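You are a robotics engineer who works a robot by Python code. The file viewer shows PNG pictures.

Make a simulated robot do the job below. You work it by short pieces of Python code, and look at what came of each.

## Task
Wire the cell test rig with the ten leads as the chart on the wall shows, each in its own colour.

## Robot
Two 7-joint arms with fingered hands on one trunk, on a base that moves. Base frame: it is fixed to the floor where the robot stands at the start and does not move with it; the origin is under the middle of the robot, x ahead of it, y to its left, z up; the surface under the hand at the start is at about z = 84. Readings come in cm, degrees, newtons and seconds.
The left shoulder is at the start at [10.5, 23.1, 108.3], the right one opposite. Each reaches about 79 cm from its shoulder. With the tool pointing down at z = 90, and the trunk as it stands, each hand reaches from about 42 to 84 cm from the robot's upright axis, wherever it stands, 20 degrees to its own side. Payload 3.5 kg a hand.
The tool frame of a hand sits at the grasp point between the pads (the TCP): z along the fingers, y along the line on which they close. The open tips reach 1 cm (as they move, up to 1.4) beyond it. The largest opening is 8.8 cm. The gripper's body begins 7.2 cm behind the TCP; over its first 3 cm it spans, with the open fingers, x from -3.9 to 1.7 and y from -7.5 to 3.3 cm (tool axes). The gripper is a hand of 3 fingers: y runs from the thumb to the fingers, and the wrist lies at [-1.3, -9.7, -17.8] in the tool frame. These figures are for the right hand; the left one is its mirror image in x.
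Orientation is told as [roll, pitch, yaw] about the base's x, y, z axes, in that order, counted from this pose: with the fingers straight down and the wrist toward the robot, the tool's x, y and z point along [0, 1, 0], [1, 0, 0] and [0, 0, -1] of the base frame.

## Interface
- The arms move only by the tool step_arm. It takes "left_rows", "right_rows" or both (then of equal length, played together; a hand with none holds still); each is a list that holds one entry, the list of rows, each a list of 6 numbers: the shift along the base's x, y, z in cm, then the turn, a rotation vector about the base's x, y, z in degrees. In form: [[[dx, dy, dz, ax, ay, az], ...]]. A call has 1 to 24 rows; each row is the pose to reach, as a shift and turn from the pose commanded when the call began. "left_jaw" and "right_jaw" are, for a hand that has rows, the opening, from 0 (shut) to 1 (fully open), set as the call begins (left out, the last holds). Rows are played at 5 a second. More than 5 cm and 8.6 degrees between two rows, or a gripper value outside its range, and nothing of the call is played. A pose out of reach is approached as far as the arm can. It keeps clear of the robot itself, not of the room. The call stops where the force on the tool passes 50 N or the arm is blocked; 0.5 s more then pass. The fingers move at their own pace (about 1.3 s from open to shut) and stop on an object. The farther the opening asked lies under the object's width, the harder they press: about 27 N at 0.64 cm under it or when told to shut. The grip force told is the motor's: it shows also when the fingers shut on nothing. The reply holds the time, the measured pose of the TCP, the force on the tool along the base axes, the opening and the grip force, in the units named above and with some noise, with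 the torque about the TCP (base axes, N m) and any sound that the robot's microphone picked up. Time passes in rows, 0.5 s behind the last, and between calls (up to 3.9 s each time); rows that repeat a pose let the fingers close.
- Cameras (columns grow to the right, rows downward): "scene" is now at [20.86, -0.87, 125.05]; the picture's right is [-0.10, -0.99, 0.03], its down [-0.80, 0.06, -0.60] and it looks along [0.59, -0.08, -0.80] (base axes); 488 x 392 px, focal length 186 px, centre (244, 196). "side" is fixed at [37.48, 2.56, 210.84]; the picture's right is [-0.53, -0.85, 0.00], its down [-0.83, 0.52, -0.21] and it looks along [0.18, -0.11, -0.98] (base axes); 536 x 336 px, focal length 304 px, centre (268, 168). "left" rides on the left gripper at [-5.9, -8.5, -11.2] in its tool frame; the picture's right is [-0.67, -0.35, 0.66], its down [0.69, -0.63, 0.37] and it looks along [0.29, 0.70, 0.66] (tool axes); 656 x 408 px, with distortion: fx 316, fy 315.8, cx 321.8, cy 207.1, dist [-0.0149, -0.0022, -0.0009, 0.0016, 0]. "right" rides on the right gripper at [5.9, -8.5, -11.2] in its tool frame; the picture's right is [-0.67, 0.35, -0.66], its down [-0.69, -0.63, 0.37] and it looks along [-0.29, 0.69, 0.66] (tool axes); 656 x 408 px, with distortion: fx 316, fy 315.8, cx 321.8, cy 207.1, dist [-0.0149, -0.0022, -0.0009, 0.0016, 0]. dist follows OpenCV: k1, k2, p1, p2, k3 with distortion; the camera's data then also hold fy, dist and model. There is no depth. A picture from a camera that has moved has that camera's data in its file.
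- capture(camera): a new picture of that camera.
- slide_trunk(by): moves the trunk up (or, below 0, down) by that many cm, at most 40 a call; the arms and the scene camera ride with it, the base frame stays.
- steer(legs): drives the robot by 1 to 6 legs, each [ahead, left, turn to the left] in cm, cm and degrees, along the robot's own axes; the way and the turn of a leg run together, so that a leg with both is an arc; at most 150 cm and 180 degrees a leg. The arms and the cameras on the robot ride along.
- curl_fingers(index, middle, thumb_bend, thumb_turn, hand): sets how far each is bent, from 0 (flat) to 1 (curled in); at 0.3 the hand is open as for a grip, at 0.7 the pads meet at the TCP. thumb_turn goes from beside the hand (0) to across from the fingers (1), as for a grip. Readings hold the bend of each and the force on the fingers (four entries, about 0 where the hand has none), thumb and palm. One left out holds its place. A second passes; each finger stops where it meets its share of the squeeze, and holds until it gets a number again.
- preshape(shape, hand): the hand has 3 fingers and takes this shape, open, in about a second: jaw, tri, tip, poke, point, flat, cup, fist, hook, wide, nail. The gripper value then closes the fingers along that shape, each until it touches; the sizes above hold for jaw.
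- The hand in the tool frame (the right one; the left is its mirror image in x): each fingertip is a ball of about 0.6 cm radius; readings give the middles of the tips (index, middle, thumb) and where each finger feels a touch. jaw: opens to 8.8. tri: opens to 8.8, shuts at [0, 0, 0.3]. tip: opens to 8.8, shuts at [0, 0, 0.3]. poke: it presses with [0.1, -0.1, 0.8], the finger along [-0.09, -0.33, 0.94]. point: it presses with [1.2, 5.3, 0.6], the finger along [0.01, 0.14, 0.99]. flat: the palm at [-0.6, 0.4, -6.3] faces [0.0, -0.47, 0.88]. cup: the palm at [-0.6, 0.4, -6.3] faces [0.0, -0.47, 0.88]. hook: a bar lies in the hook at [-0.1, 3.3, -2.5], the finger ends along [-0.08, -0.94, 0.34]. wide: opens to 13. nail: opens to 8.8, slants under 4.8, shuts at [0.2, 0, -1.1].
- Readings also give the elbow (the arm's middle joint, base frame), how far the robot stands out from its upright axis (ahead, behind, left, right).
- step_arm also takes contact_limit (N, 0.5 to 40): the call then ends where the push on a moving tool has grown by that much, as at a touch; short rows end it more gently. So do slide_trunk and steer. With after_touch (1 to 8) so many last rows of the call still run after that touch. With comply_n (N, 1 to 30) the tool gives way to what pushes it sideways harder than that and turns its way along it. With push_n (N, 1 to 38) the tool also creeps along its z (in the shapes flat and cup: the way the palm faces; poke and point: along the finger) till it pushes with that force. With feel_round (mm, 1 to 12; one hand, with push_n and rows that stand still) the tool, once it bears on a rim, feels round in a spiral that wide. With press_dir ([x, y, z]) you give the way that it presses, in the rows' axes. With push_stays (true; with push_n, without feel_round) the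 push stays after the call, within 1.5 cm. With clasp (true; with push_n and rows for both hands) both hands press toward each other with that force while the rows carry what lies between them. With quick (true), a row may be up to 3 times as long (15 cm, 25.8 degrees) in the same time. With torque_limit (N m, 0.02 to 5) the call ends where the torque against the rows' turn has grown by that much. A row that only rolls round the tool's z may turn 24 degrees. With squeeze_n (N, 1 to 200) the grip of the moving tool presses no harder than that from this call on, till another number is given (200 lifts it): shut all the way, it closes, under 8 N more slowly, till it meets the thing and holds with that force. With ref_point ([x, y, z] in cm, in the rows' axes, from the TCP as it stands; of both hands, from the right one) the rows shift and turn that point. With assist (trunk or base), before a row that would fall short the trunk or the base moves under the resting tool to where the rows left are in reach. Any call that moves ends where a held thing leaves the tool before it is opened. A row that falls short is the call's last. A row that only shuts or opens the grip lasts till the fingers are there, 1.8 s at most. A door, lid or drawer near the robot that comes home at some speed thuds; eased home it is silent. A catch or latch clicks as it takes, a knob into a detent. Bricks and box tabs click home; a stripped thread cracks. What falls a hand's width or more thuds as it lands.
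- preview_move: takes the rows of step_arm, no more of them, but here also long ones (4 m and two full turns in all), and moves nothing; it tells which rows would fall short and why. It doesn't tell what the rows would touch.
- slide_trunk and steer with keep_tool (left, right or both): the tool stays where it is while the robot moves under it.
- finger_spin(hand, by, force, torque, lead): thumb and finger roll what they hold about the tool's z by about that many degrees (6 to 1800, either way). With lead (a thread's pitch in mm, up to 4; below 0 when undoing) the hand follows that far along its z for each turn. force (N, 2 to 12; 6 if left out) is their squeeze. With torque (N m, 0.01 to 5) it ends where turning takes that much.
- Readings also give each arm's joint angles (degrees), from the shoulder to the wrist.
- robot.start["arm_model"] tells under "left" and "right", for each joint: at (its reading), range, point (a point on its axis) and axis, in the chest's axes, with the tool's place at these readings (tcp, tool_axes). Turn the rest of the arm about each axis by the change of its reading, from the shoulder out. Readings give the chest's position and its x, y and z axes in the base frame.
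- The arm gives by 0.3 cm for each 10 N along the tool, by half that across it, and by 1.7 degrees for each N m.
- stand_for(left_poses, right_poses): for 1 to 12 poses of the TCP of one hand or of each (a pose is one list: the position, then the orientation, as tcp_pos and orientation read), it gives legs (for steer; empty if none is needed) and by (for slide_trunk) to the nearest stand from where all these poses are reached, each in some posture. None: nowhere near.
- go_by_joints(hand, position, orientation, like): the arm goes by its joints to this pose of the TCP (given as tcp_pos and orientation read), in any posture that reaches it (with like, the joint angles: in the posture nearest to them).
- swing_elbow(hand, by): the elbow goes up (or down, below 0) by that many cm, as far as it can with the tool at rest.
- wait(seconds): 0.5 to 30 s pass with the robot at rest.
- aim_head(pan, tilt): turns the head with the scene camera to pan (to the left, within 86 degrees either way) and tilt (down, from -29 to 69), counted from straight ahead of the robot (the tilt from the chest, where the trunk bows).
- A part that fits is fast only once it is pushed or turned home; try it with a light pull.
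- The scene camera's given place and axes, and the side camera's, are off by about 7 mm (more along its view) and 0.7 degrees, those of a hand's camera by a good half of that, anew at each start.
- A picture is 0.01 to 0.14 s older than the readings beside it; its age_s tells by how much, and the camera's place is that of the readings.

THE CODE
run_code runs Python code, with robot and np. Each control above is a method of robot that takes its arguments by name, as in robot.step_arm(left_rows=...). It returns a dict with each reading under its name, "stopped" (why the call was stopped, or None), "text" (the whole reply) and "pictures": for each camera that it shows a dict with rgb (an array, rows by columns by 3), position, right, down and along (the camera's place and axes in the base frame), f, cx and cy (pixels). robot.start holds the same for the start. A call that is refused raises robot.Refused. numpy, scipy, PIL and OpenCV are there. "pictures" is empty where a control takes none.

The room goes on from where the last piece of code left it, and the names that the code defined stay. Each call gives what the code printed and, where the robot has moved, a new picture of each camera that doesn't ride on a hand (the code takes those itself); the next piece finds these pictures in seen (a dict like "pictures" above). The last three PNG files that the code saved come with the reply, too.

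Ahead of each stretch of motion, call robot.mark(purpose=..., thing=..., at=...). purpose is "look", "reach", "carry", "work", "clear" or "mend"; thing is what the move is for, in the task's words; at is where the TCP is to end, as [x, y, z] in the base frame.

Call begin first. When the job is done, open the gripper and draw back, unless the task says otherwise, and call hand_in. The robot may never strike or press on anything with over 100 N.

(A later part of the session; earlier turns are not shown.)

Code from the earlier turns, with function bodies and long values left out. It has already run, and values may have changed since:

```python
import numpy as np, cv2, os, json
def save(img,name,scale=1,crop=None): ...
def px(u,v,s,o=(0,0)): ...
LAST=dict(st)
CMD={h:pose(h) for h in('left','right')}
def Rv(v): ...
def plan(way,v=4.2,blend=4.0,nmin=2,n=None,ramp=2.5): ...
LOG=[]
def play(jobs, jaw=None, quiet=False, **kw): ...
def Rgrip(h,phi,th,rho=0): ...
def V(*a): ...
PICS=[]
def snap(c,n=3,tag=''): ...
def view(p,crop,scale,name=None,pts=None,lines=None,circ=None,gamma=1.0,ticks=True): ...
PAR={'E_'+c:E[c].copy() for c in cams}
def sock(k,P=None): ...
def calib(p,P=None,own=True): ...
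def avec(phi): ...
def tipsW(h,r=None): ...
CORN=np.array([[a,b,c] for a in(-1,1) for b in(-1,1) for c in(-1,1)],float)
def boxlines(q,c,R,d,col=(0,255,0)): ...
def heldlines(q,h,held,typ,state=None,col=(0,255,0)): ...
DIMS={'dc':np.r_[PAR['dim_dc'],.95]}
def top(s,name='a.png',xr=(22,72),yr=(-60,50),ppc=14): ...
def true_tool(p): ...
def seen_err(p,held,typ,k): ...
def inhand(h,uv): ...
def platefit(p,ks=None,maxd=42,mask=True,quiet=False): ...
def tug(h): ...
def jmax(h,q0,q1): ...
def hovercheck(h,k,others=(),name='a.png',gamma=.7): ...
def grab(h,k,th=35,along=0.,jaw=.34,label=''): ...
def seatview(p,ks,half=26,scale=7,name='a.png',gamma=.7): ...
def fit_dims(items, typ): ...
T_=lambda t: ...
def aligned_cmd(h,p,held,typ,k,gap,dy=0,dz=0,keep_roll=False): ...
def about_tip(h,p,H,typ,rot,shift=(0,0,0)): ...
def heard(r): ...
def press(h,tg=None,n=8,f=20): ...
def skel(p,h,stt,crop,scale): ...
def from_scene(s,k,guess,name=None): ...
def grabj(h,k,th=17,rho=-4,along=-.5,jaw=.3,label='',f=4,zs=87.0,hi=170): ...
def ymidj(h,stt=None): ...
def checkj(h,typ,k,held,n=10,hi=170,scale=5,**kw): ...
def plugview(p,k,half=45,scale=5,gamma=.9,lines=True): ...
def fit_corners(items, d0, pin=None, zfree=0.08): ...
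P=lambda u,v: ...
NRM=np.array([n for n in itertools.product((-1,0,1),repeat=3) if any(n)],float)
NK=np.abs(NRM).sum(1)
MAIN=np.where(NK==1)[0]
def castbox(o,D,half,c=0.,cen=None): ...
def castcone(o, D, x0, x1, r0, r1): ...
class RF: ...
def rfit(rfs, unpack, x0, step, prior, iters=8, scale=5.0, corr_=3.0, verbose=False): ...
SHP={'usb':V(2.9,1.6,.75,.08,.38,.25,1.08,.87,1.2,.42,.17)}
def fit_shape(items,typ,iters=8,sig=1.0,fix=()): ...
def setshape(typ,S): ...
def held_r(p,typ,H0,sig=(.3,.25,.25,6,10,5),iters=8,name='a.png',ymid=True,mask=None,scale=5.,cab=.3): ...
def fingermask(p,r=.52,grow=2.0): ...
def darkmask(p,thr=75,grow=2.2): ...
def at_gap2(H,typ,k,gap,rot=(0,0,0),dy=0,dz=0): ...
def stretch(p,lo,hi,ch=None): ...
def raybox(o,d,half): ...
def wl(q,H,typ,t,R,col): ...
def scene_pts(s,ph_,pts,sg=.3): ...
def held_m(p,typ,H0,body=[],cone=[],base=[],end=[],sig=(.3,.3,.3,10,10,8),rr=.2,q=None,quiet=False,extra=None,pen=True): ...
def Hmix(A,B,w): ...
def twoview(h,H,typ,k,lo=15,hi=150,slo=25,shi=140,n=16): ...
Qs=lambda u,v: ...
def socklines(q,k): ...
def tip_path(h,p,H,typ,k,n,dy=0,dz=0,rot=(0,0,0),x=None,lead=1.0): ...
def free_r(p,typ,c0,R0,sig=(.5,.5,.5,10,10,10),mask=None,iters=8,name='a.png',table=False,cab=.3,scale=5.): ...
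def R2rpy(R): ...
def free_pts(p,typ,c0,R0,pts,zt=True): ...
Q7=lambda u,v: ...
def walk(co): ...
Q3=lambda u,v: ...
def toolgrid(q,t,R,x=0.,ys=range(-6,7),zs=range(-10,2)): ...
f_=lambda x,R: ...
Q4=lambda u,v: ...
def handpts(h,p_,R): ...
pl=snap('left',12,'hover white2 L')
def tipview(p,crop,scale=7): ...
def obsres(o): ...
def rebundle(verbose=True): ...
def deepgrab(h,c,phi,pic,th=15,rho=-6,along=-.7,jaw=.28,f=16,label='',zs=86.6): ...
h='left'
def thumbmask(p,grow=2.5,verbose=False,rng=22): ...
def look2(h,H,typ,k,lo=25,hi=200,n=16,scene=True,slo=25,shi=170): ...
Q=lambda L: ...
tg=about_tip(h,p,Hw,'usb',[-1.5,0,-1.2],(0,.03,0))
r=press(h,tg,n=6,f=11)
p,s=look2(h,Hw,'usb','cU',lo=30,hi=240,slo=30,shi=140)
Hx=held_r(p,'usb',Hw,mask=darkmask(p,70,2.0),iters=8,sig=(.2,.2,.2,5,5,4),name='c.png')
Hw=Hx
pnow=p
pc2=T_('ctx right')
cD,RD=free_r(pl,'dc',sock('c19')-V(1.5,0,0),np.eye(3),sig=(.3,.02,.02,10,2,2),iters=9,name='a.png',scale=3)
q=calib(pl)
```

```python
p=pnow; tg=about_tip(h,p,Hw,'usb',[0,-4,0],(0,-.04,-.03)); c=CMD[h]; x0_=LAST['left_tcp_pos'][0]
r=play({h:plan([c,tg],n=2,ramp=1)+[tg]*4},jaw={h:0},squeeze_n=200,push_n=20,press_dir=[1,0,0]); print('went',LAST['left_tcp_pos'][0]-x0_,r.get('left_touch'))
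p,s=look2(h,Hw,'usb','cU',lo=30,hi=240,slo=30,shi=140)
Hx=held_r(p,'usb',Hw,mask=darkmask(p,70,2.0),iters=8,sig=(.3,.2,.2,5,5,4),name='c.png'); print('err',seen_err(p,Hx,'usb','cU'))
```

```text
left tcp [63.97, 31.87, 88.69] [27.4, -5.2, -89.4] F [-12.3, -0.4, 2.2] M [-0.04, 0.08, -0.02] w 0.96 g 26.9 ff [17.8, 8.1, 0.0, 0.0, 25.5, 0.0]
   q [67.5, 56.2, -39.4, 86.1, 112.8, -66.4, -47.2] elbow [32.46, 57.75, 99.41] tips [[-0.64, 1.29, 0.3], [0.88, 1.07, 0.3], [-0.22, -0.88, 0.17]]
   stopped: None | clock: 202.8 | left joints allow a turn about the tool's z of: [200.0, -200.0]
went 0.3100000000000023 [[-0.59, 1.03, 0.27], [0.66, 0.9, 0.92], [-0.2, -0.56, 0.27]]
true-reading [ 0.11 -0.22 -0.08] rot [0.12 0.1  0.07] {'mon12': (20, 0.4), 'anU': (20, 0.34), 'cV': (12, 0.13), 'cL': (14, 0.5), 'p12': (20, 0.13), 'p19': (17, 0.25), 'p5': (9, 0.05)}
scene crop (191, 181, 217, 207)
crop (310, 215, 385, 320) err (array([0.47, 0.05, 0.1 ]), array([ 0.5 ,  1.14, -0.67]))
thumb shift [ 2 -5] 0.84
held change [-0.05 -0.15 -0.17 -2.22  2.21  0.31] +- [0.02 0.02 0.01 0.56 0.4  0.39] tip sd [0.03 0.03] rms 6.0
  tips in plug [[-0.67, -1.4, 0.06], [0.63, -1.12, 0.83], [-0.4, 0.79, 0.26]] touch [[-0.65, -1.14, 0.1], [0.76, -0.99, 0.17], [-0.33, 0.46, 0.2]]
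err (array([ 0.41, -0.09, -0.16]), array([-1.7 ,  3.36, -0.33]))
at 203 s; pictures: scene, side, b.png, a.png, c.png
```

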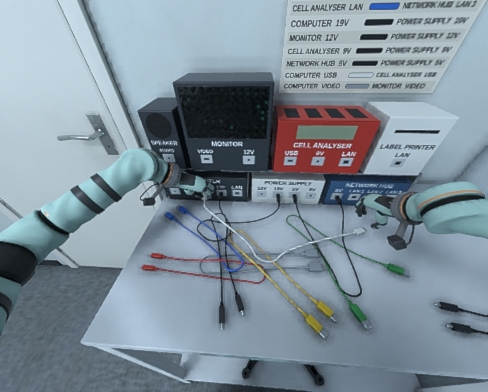

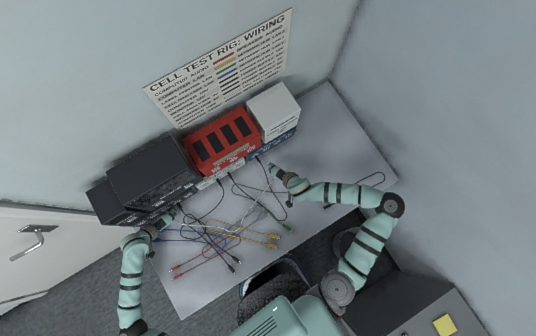

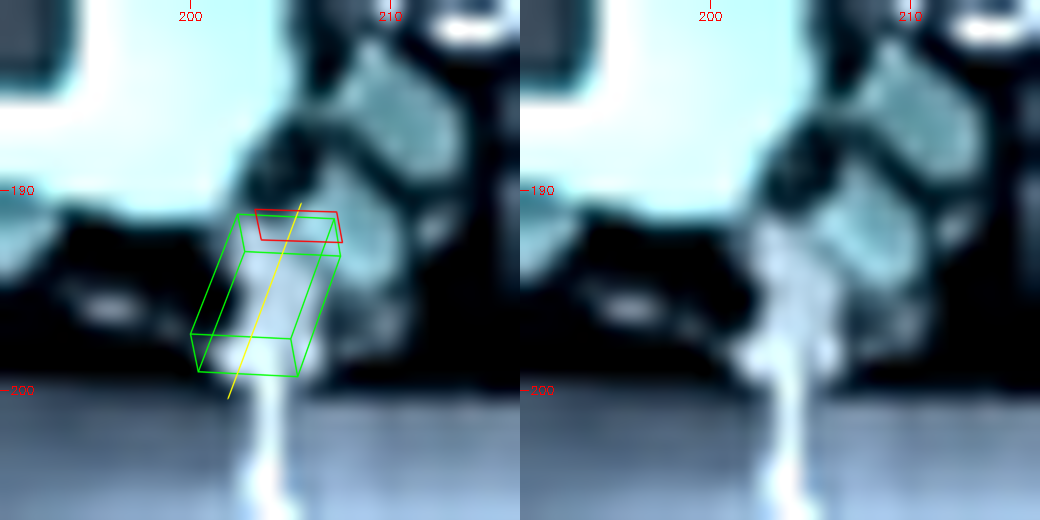

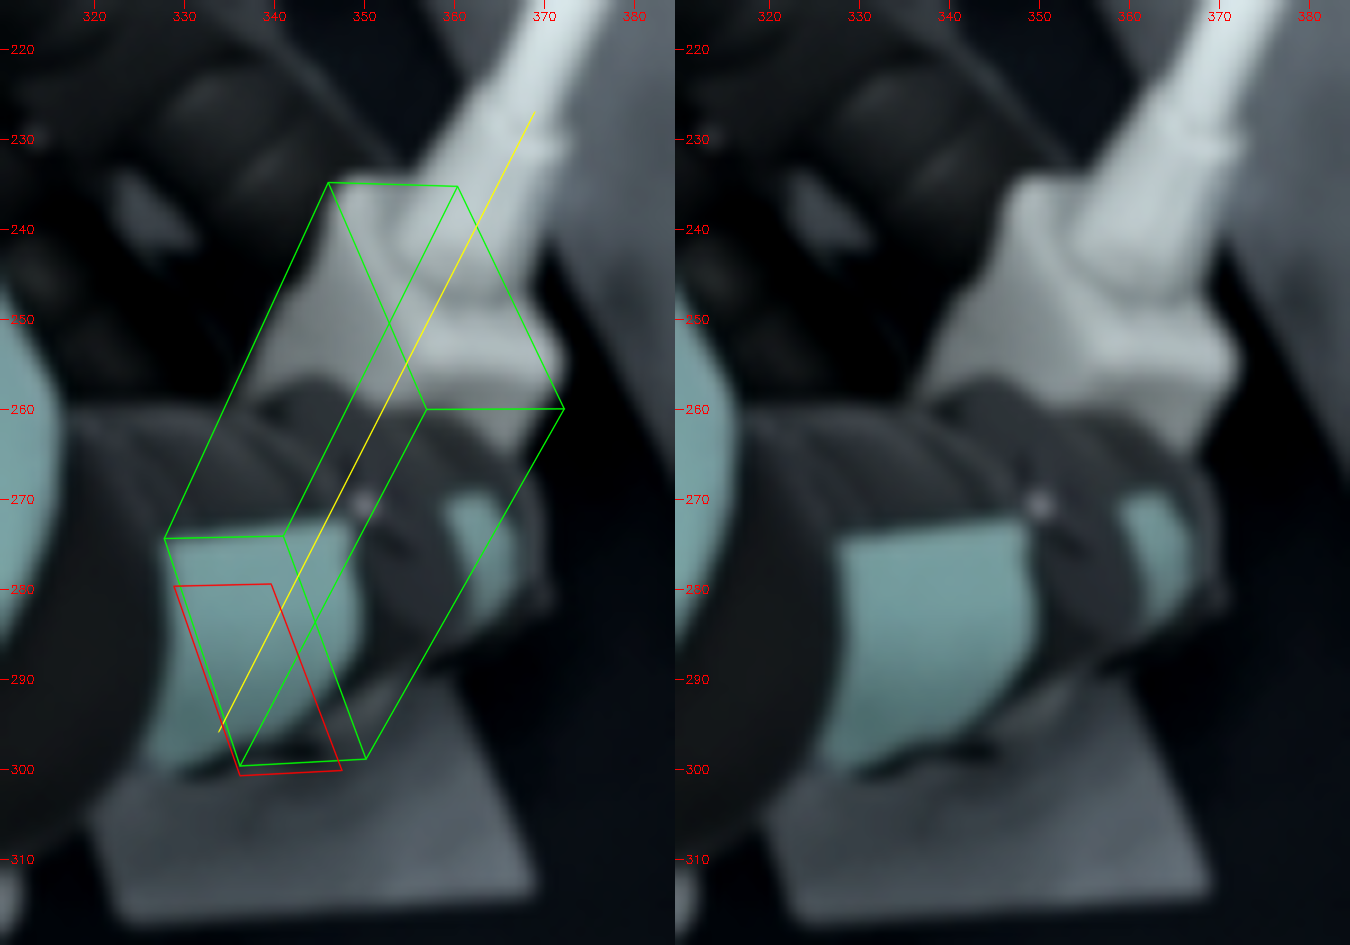

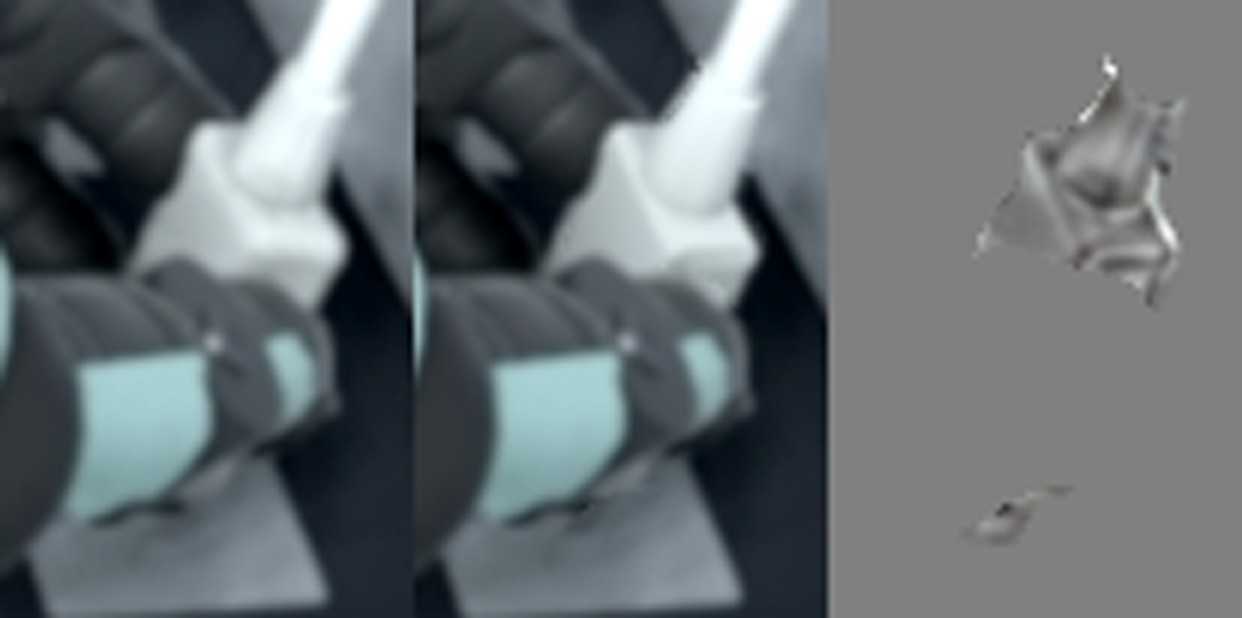

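```python
Hw=Hx; tg=about_tip(h,p,Hw,'usb',[0,-1.5,0],(0,0,-.03)); r=press(h,tg,n=7,f=23); print(r.get('left_touch'))
p,s=look2(h,Hw,'usb','cU',lo=30,hi=240,slo=30,shi=140)
Hx=held_r(p,'usb',Hw,mask=darkmask(p,70,2.0),iters=8,sig=(.3,.2,.2,5,5,4),name='c.png'); print('err',seen_err(p,Hx,'usb','cU'))
```

```text
left tcp [64.51, 31.85, 88.67] [29.0, -5.2, -89.6] F [-16.9, 1.7, 5.7] M [-0.06, 0.1, -0.06] w 0.94 g 26.7 ff [17.1, 10.0, 0.0, 0.1, 28.5, 0.0]
   q [67.3, 55.6, -39.0, 85.4, 111.5, -65.4, -48.6] elbow [32.38, 57.74, 99.25] tips [[-0.77, 1.34, 0.33], [0.88, 1.07, 0.3], [-0.44, -0.87, 0.23]]
   stopped: None | clock: 204.6 | left joints allow a turn about the tool's z of: [200.0, -200.0] | heard: snap
went 0.54
[[-0.72, 0.98, 0.31], [0.79, 0.85, 0.89], [-0.43, -0.53, 0.28]]
true-reading [ 0.05 -0.15 -0.05] rot [0.02 0.06 0.07] {'mon12': (20, 0.46), 'anU': (20, 0.39), 'cV': (12, 0.13), 'cU': (2, 0.21), 'c19': (2, 0.41), 'cL': (13, 0.34), 'p12': (20, 0.15), 'p19': (17, 0.07), 'p5': (10, 0.15)}
scene crop (192, 181, 218, 207)
crop (310, 215, 385, 320) err (array([ 0.91, -0.05, -0.07]), array([-1.69,  1.72, -0.32]))
thumb shift [ 3 -7] 0.84
held change [-0.2  -0.   -0.05  0.42  0.14  0.85] +- [0.02 0.02 0.02 0.63 0.39 0.36] tip sd [0.03 0.03] rms 8.6
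  tips in plug [[-0.59, -1.45, 0.03], [0.81, -1.13, 0.89], [-0.34, 0.77, 0.14]] touch [[-0.55, -1.09, 0.05], [1.04, -0.95, 0.32], [-0.31, 0.43, 0.13]]
err (array([ 0.71, -0.01, -0.13]), array([-1.26,  1.87,  0.52]))
at 205 s; pictures: scene, side, b.png, a.png, c.png
```

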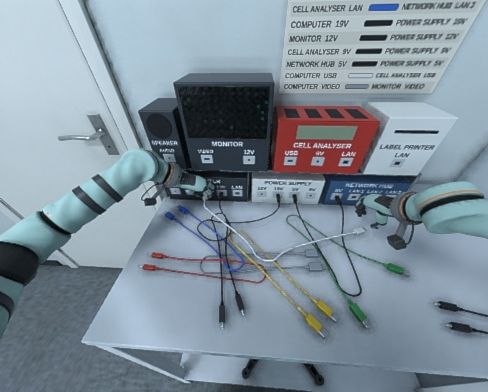

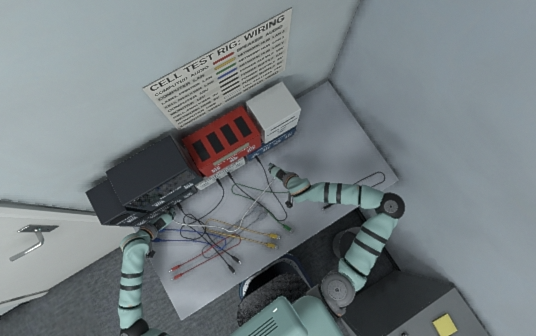

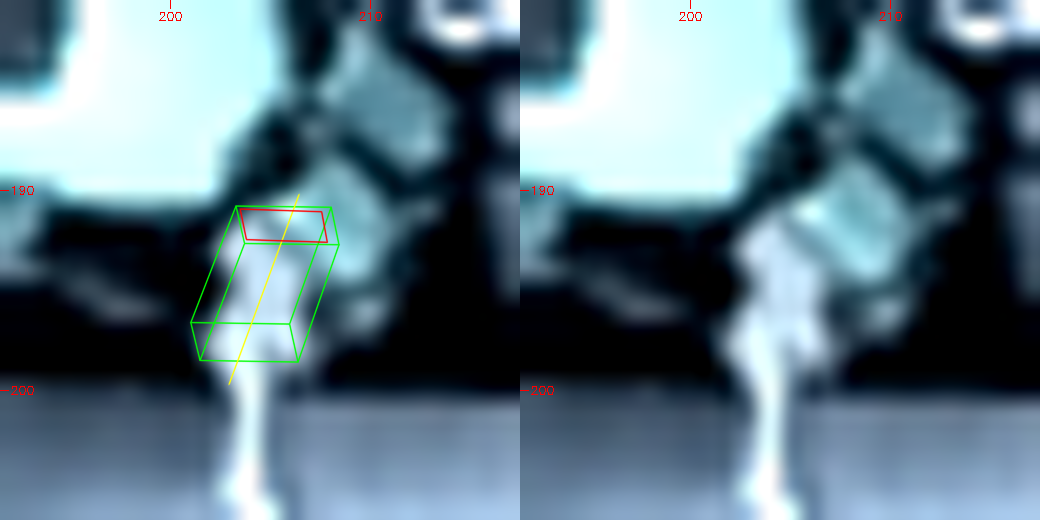

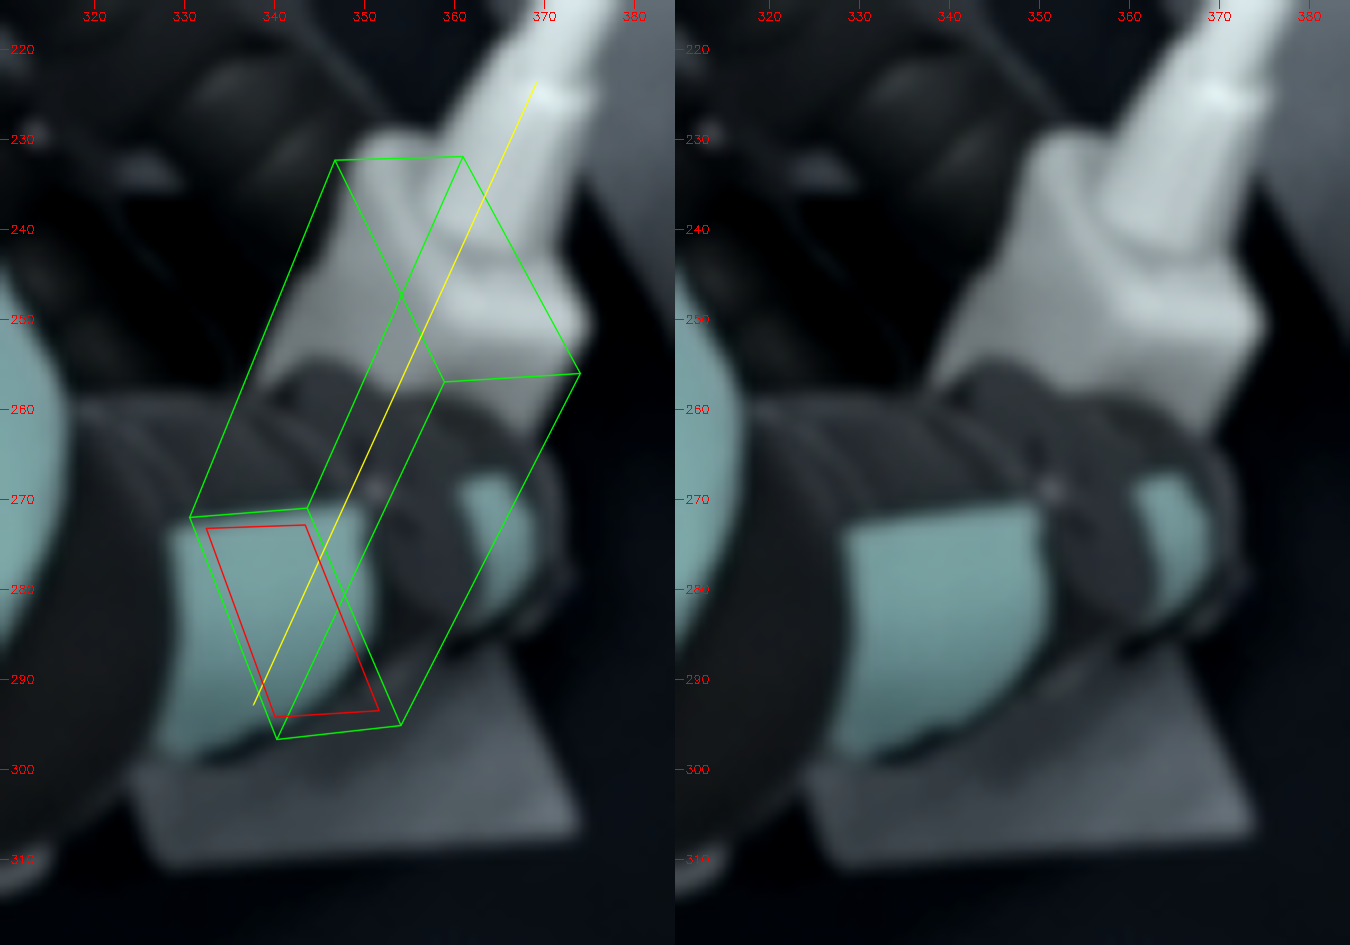

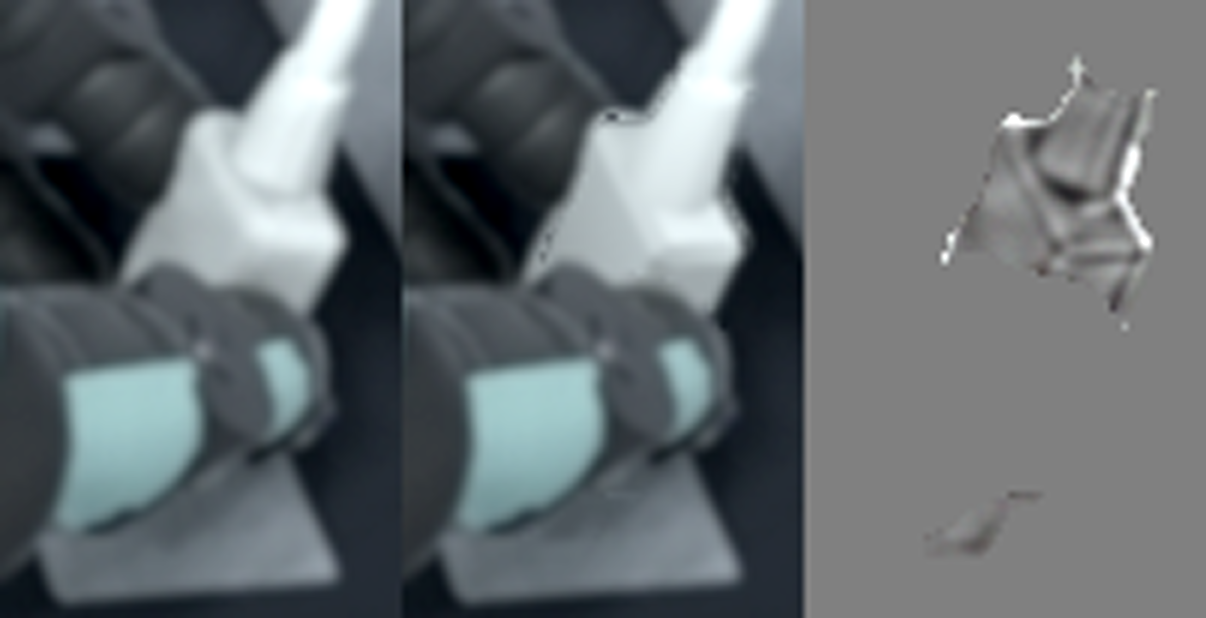

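```python
r=tug(h)
c=CMD[h]; robot.mark(purpose='clear',thing='white USB plug in COMPUTER USB',at=[53,38,101])
Rp_=Rgrip('left',0,22,-3)
ps=[c,c]+plan([c,(c[0]+V(-1.8,.2,3.5),c[1]),(V(53,38,101),Rp_)],v=3.5,blend=2)
r=play({h:ps},jaw={h:.36})
pl=snap('left',10,'after cU'); pr=snap('right',10,'hover white1 b'); s=snap('scene',10)
save(view(pl,(0,0,656,408),2,gamma=.8),'a.png'); save(view(pr,(0,0,656,408),2,gamma=.8),'b.png'); top(s,'c.png')
```

```text
pull [5.0, 2.7, 5.8] moved -0.24 []
left tcp [52.87, 37.97, 100.79] [21.8, -2.9, -90.1] F [0.6, 0.5, 0.0] M [0.01, -0.03, 0.01] w 3.01 g 0.1 ff [0.0, 0.0, 0.0, 0.0, 0.0, 0.0]
   q [68.8, 81.7, -31.6, 106.9, 136.1, -78.5, -32.7] elbow [25.11, 64.74, 108.28] tips [[-0.51, 2.26, 0.41], [0.93, 2.2, 0.32], [-0.12, -2.34, 0.29]]
   stopped: None | clock: 210.1 | left joints allow a turn about the tool's z of: [60.0, -130.0]
at 210 s; pictures: scene, side, a.png, b.png, c.png
```

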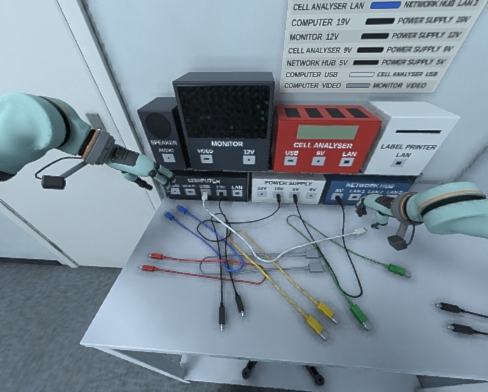

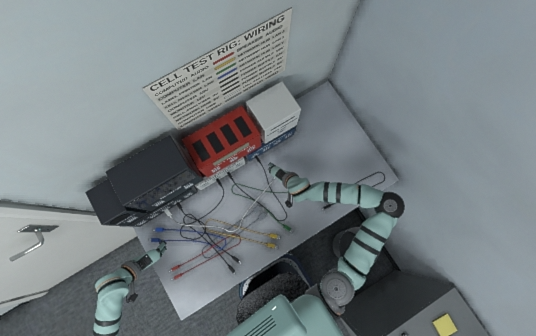

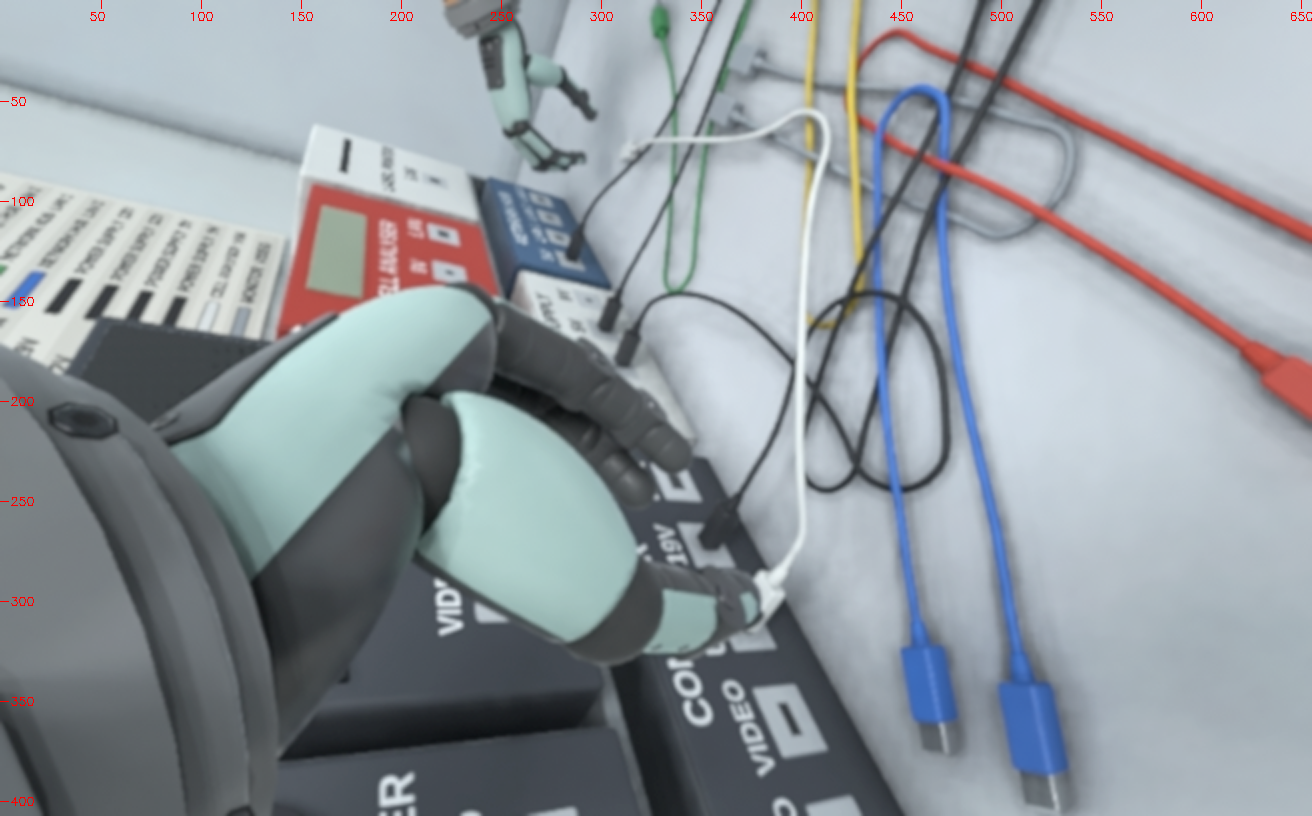

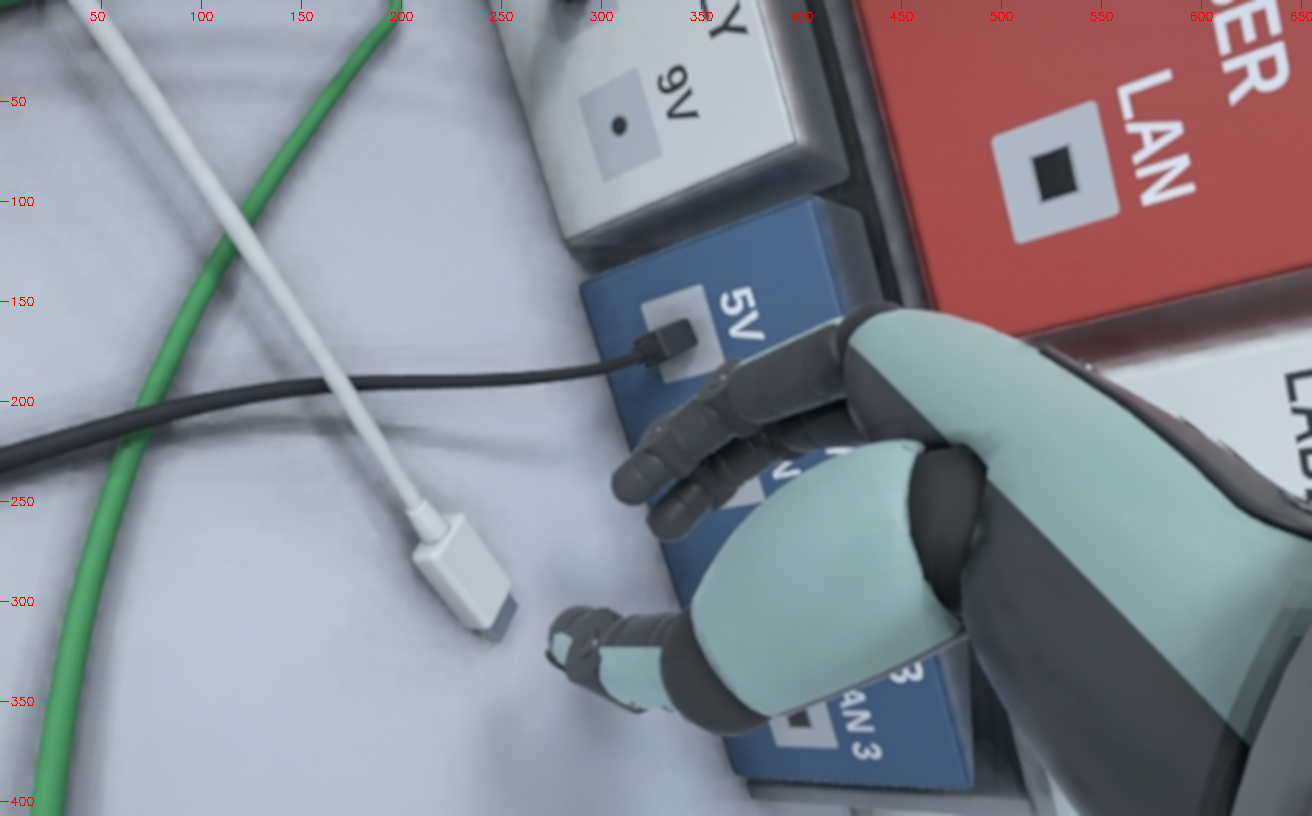

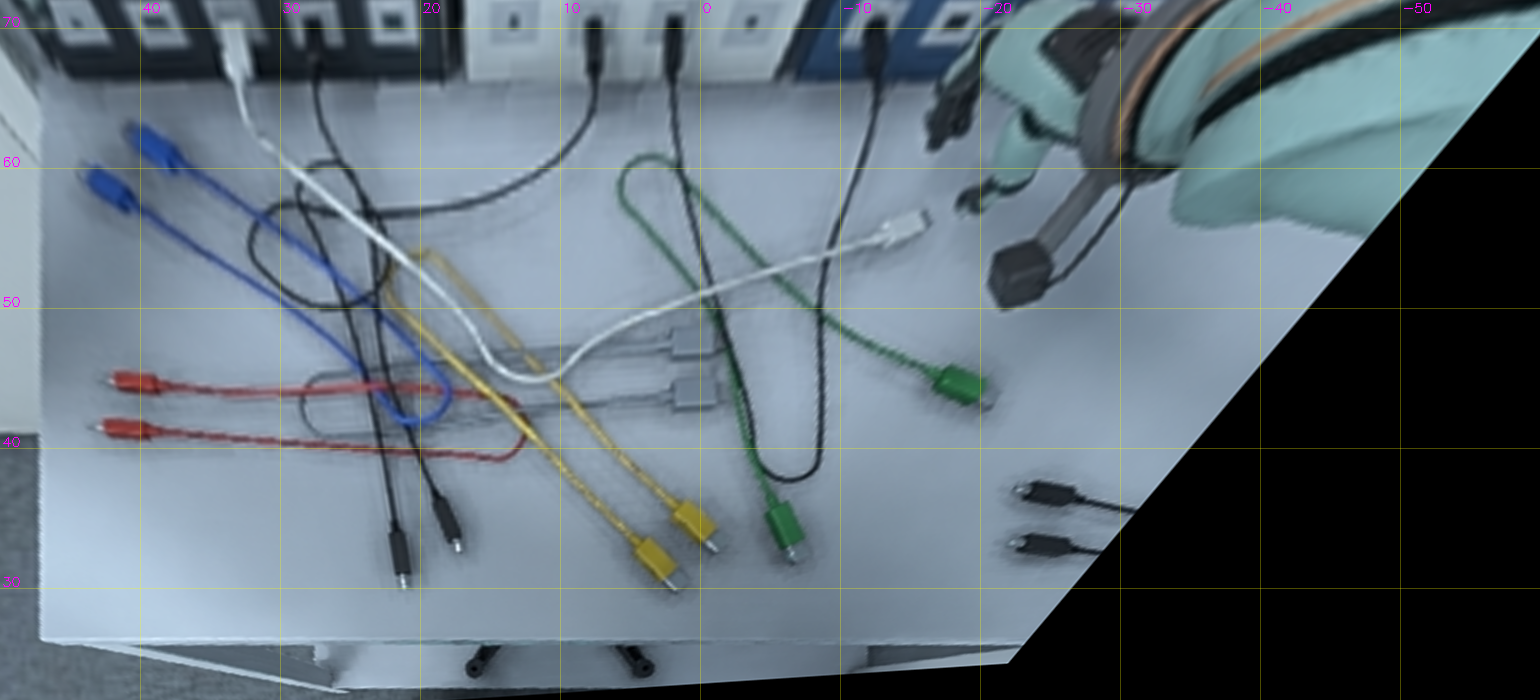

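```python
h='right'; platefit(pr); Q2=lambda u,v:px(u,v,2)
cS,RS=free_pts(pr,'usb',V(55.5,-14.5,84.7),Rv([0,0,-68]),dict(bru=Q2(411,560),brt=Q2(422,556),blt=Q2(461,512),frt=Q2(487,633),flt=Q2(514,587)))
cS,RS=free_r(pr,'usb',cS,RS,table=True,sig=(.5,.5,.3,8,5,10),iters=9)
```

```text
true-reading [-0.01  0.03  0.01] rot [ 0.03 -0.04  0.07] {'anL': (20, 0.33), 'p5': (7, 0.19), 'p9': (20, 0.12), 'h5': (18, 0.31), 'h3': (11, 0.06)}
[ 55.45 -14.22  84.66] [  4.44   2.58 -67.47] [-2.8 -1.6  2.3  0.7 -0.6  0.5  0.4  0.   1.   0.3 -0.6  0.2  0.1  0. ]
centre [ 55.35 -14.19  84.77] rpy [  8.91   8.41 -65.09] change [-0.08 -0.07  0.11  4.24  6.07  1.68] +- [0.01 0.01 0.01 0.41 0.16 0.13] rms 7.2 lowest 84.04
at 210 s; pictures: a.png
```

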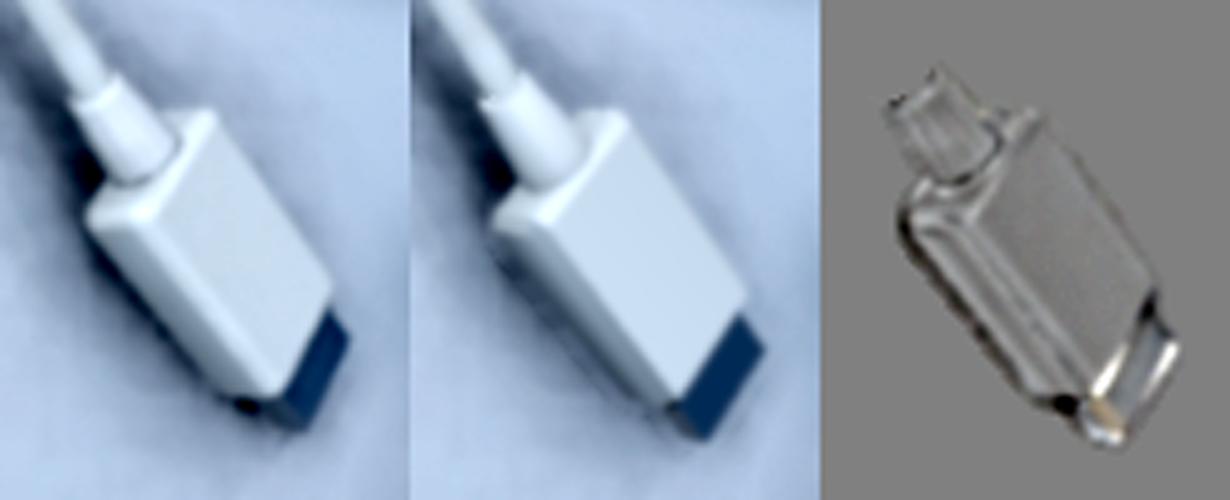

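```python
view(stretch(pr,70,220),(190,235,275,330),10,'a.png')
c1,R1=free_r(pr,'usb',V(55.45,-14.22,84.62),Rv([0,0,-67.5]),table=True,sig=(.3,.3,.2,4,3,5),iters=9,name='b.png',scale=10)
```

```text
centre [ 55.41 -14.15  84.76] rpy [ -0.66   7.87 -64.49] change [-0.08 -0.01  0.14 -0.87  7.85  3.05] +- [0.02 0.02 0.02 0.56 0.21 0.21] rms 4.5 lowest 84.16
at 210 s; pictures: a.png, b.png
```

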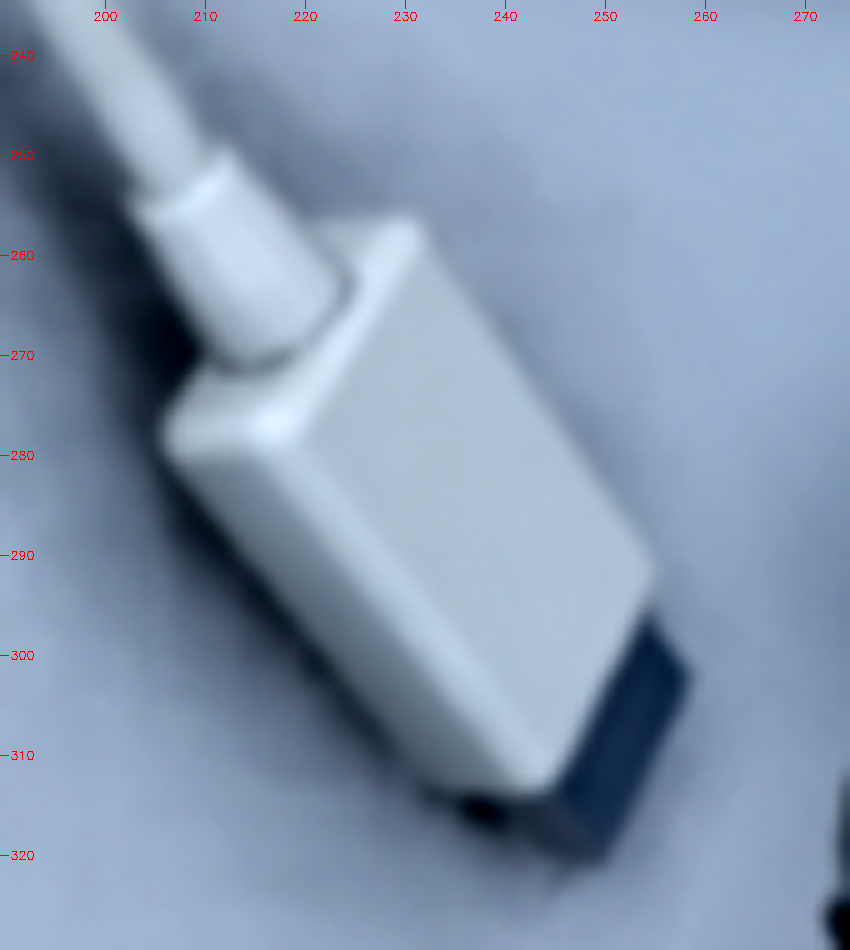

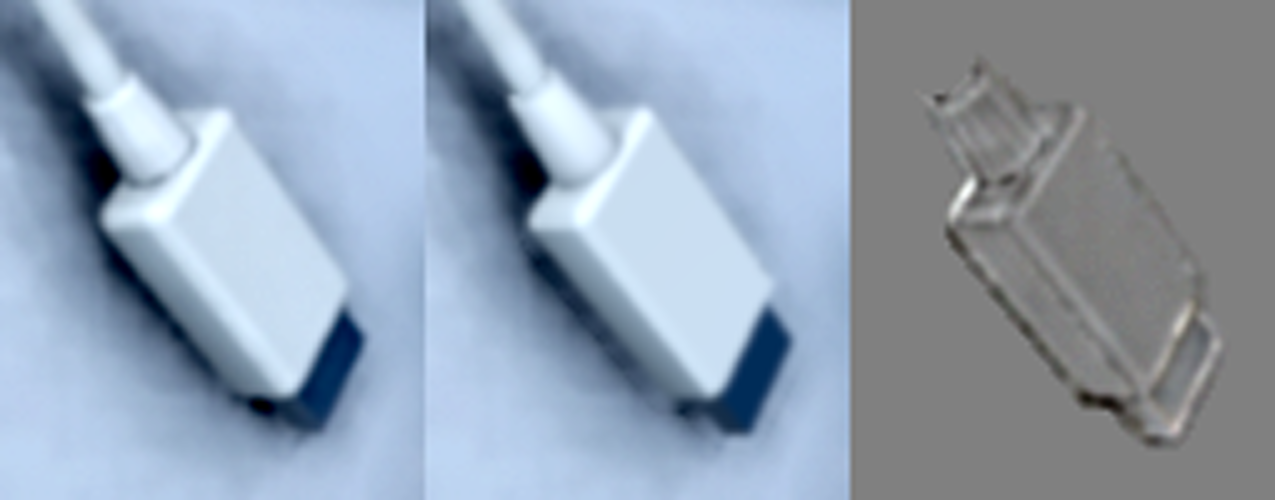

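```python
def resid(s,c,R,S,keep=False):
    A=s.feats(c,R,S); M=A[s.use][:,:-2]; cov=A[s.use][:,-2:-1]; y=s.im[s.use]-(1-cov)*s.bg[s.use]; ks=s.keys[:-2]
    if not hasattr(s,'Lm'):
        lam=np.array([(2. if k[0]=='b' and NK[int(k[1:].split('g')[0])]>1 else .6) if 'g' in k else .01 for k in ks]); s.lam=lam; Lm=np.diag(lam); area={k:M[:,i].sum() for i,k in enumerate(ks)}
        for i,k in enumerate(ks):
            if k[0]=='b' and 'g' not in k and NK[int(k[1:])]>1:
                n=NRM[int(k[1:])]; adj=[ks.index('b%d'%f) for f in MAIN if NRM[f]@n>0 and area.get('b%d'%f,0)>8]
                if adj:
                    v=np.zeros(len(ks)); v[i]=1; v[adj]-=1/len(adj); Lm=Lm+(25. if len(adj)==1 else 1.5)*np.outer(v,v)
        s.Lm=Lm
    mu=np.median(s.im[s.use][cov[:,0]>.9],0); pri=np.array([0*mu if 'g' in k else mu for k in ks])
    Mw=M*s.wt[:,None]; co=np.linalg.solve(Mw.T@M+s.Lm,Mw.T@y+s.lam[:,None]*pri); r=y-M@co
    if keep: s.model=s.im.copy(); s.model[s.use]-=r; s.r=r
    return r
RF.resid=resid
Q=lambda L:[px(u,v,10,(190,235)) for u,v in L]
tab=lambda typ:(lambda c,R:[((c+(CORN*DIMS[typ][:3]/2)@R.T)[:,2].min()-PAR['zt'][0])/.05])
c2_,R2_=held_m(pr,'usb',(c1,R1),q=calib(pr),pen=False,extra=tab('usb'),sig=(.5,.5,.5,10,10,10),body=Q([(330,218),(405,215),(430,240),(540,395),(655,570),(645,600),(590,710),(550,790),(450,792),(400,750),(280,600),(175,470),(158,432),(195,375)]),cone=Q([(150,255),(195,340),(255,172),(300,222)]),base=Q([(215,368),(260,372),(320,335),(348,285)]),end=Q([(130,205),(180,222),(235,175),(225,148)]))
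print(c2_,R2rpy(R2_))
c1,R1=free_r(pr,'usb',c2_,R2_,table=True,sig=(.3,.3,.2,5,5,5),iters=8,name='b.png',scale=8)
```

```text
change [-0.04 -0.04  0.02  1.47 -0.49 -0.48  0.01  0.01 -0.11] +- [0.06 0.05 0.06 2.22 0.82 0.72] tip sd [0.05 0.05] corr -0.82 
 res [-0.7  0.   0.   0.2 -0.1 -0.2  0.1  0.8 -0.8  0.3 -0.  -0.1  0.8  0.3 -0.3  0.1  0.4 -0.2 -0.2 -0.1 -0.2 -0.3  0.2  0.3  0.6  0.2  0.  -0.1 -0.1  0.   0.1
 -0.  -0.   0.5  0.3 -1.4] 
 tips [[-26.67, -44.06, -88.11], [-27.25, -45.37, -88.07], [-23.22, -46.18, -87.64]]
[ 55.36 -14.14  84.79] [  0.74   7.38 -64.97]
centre [ 55.43 -14.17  84.74] rpy [ -1.19   8.13 -64.28] change [ 0.06  0.05 -0.04 -2.02  0.75  0.69] +- [0.02 0.01 0.02 0.46 0.19 0.17] rms 4.6 lowest 84.12
at 210 s; pictures: b.png
```

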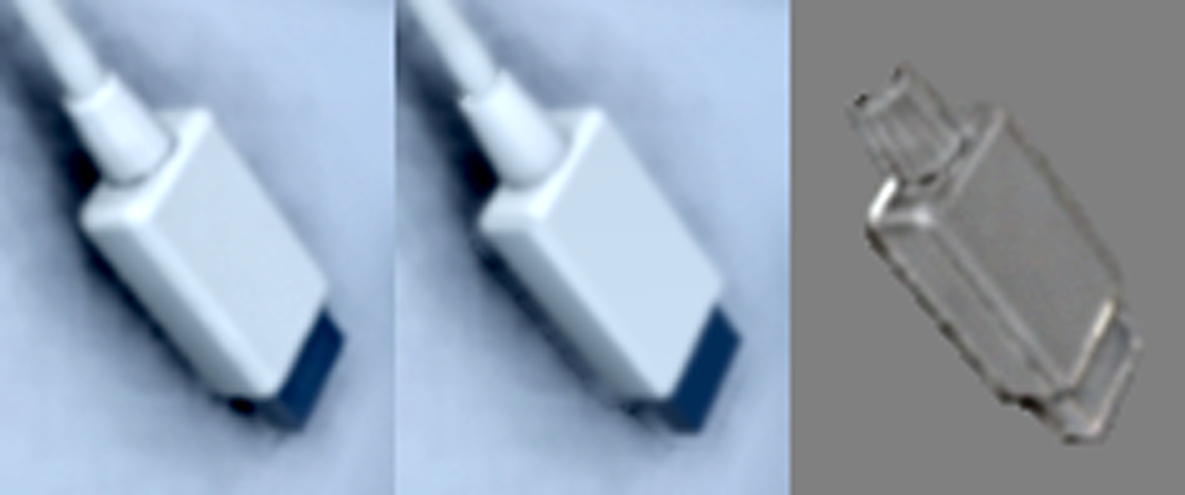

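```python
def grab3(h,c,Rp,pic,typ,th=16,rho=-2.5,along=-.65,jaw=.3,f=4,label='',zs=86.8,sq=200):
    # th: tilt relative to the plug; Rp: the plug's measured frame
    phi=R2rpy(Rp)[2]; pit=R2rpy(Rp)[1]; off=CMD[h][0]-true_tool(pic)[0]; R=Rgrip(h,phi,th-pit,rho)
    g=V(c[0],c[1],0)+(along-.3*np.sin(np.radians(th-pit)))*avec(phi)+R[:,1]*[1,1,0]*.08+off*[1,1,0]
    robot.mark(purpose='reach',thing=label,at=[round(g[0],1),round(g[1],1),85.1])
    ps=plan([CMD[h],(g+[0,0,zs],R),(g+[0,0,84.6],R)],blend=1.5,v=0.55,ramp=1)
    r=play({h:ps},jaw={h:jaw},contact_limit=2.5,quiet=True); print('tips z',tipsW(h)[:,2])
    if abs(tipsW(h)[:,2].min()-84.78)>.35: print('!! unexpected height'); return None,None
    c_=CMD[h]; r=play({h:[c_]*4},jaw={h:0},squeeze_n=sq,push_n=f,press_dir=[0,0,-1]); print('tips z',tipsW(h)[:,2],r.get(h+'_touch'))
    p=snap(h,12,'closed '+label); 
    try: platefit(p,quiet=True)
    except Exception as e: print('no plates')
    t,R=true_tool(p); H=(R.T@(c-t),R.T@Rp); print('tips in plug',((np.array(LAST[h+'_fingertips'])-H[0])@H[1]).round(2).tolist()); return p,H
cW=(c1+c2_)/2; RW=Rv([0,0,-64.6])@Rv([0,7.8,0])
p,H0=grab3(h,cW,RW,pr,'usb',th=16,jaw=.33,label='white USB lead, far plug')
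Hx=held_r(p,'usb',H0,mask=darkmask(p,80,2.0),iters=7,sig=(.2,.2,.2,3,3,3),name='c.png')
c2=(265,230,340,335); save(np.hstack([view(stretch(p,30,220),c2,9,lines=heldlines(calib(p,own=False),h,H0,'usb',p['state'])),view(stretch(p,30,220),c2,9)]),'a.png')
```

```text
right tcp [55.12, -13.41, 85.19] [-8.2, -2.7, 25.5] F [-0.2, -0.4, 1.2] M [-0.01, -0.01, 0.03] w 2.85 g 0.0 ff [0.1, 0.0, 0.0, 0.0, 0.2, 0.0]
   q [89.5, 88.8, -87.4, 117.4, 70.9, -45.5, 51.9] elbow [24.35, -34.77, 112.31] tips [[0.47, 1.99, 0.27], [-0.96, 1.95, 0.37], [-0.01, -2.24, 0.18]]
   stopped: stopped in row 14 (right hand): the force on the tool changed by as much as was asked; the commanded pose now lies on the row's line, as far along as the tool got | clock: 213.5 | right joints allow a turn about the tool's z of: [80.0, -10.0] | stopped in row 14 (right hand): the force on the tool changed by as much as was asked; the commanded pose now lies on the row's line, as far along as the tool got
tips z [84.95 85.05 84.91]
right tcp [55.09, -13.39, 85.04] [-8.2, -2.7, 25.5] F [-1.0, 0.4, 3.8] M [-0.04, 0.07, 0.01] w 0.87 g 26.8 ff [16.7, 8.7, 0.0, 0.0, 29.4, 0.1]
   q [89.3, 88.6, -87.4, 117.3, 70.5, -45.4, 52.1] elbow [24.45, -35.06, 112.64] tips [[0.39, 0.99, 0.29], [-0.87, 1.04, 0.29], [0.07, -1.16, 0.2]]
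   stopped: None | clock: 215.5 | right joints allow a turn about the tool's z of: [80.0, -10.0]
tips z [84.74 84.93 84.78] [[0.39, 0.65, 0.35], [-0.91, 0.75, 0.32], [0.0, -1.04, 0.26]]
tips in plug [[-1.08, 1.0, -0.11], [0.13, 1.04, 0.24], [-0.78, -1.16, -0.04]]
thumb shift [3 0] 0.96
held change [-0.01 -0.04 -0.14  2.71  1.27  2.08] +- [0.02 0.03 0.03 1.   0.68 0.57] tip sd [0.04 0.05] rms 5.5
  tips in plug [[-1.03, 1.07, -0.05], [0.17, 1.09, 0.33], [-0.81, -1.08, 0.13]] touch [[-1.02, 0.73, -0.11], [0.21, 0.8, 0.31], [-0.72, -0.96, 0.1]]
at 216 s; pictures: scene, side, c.png, a.png
```

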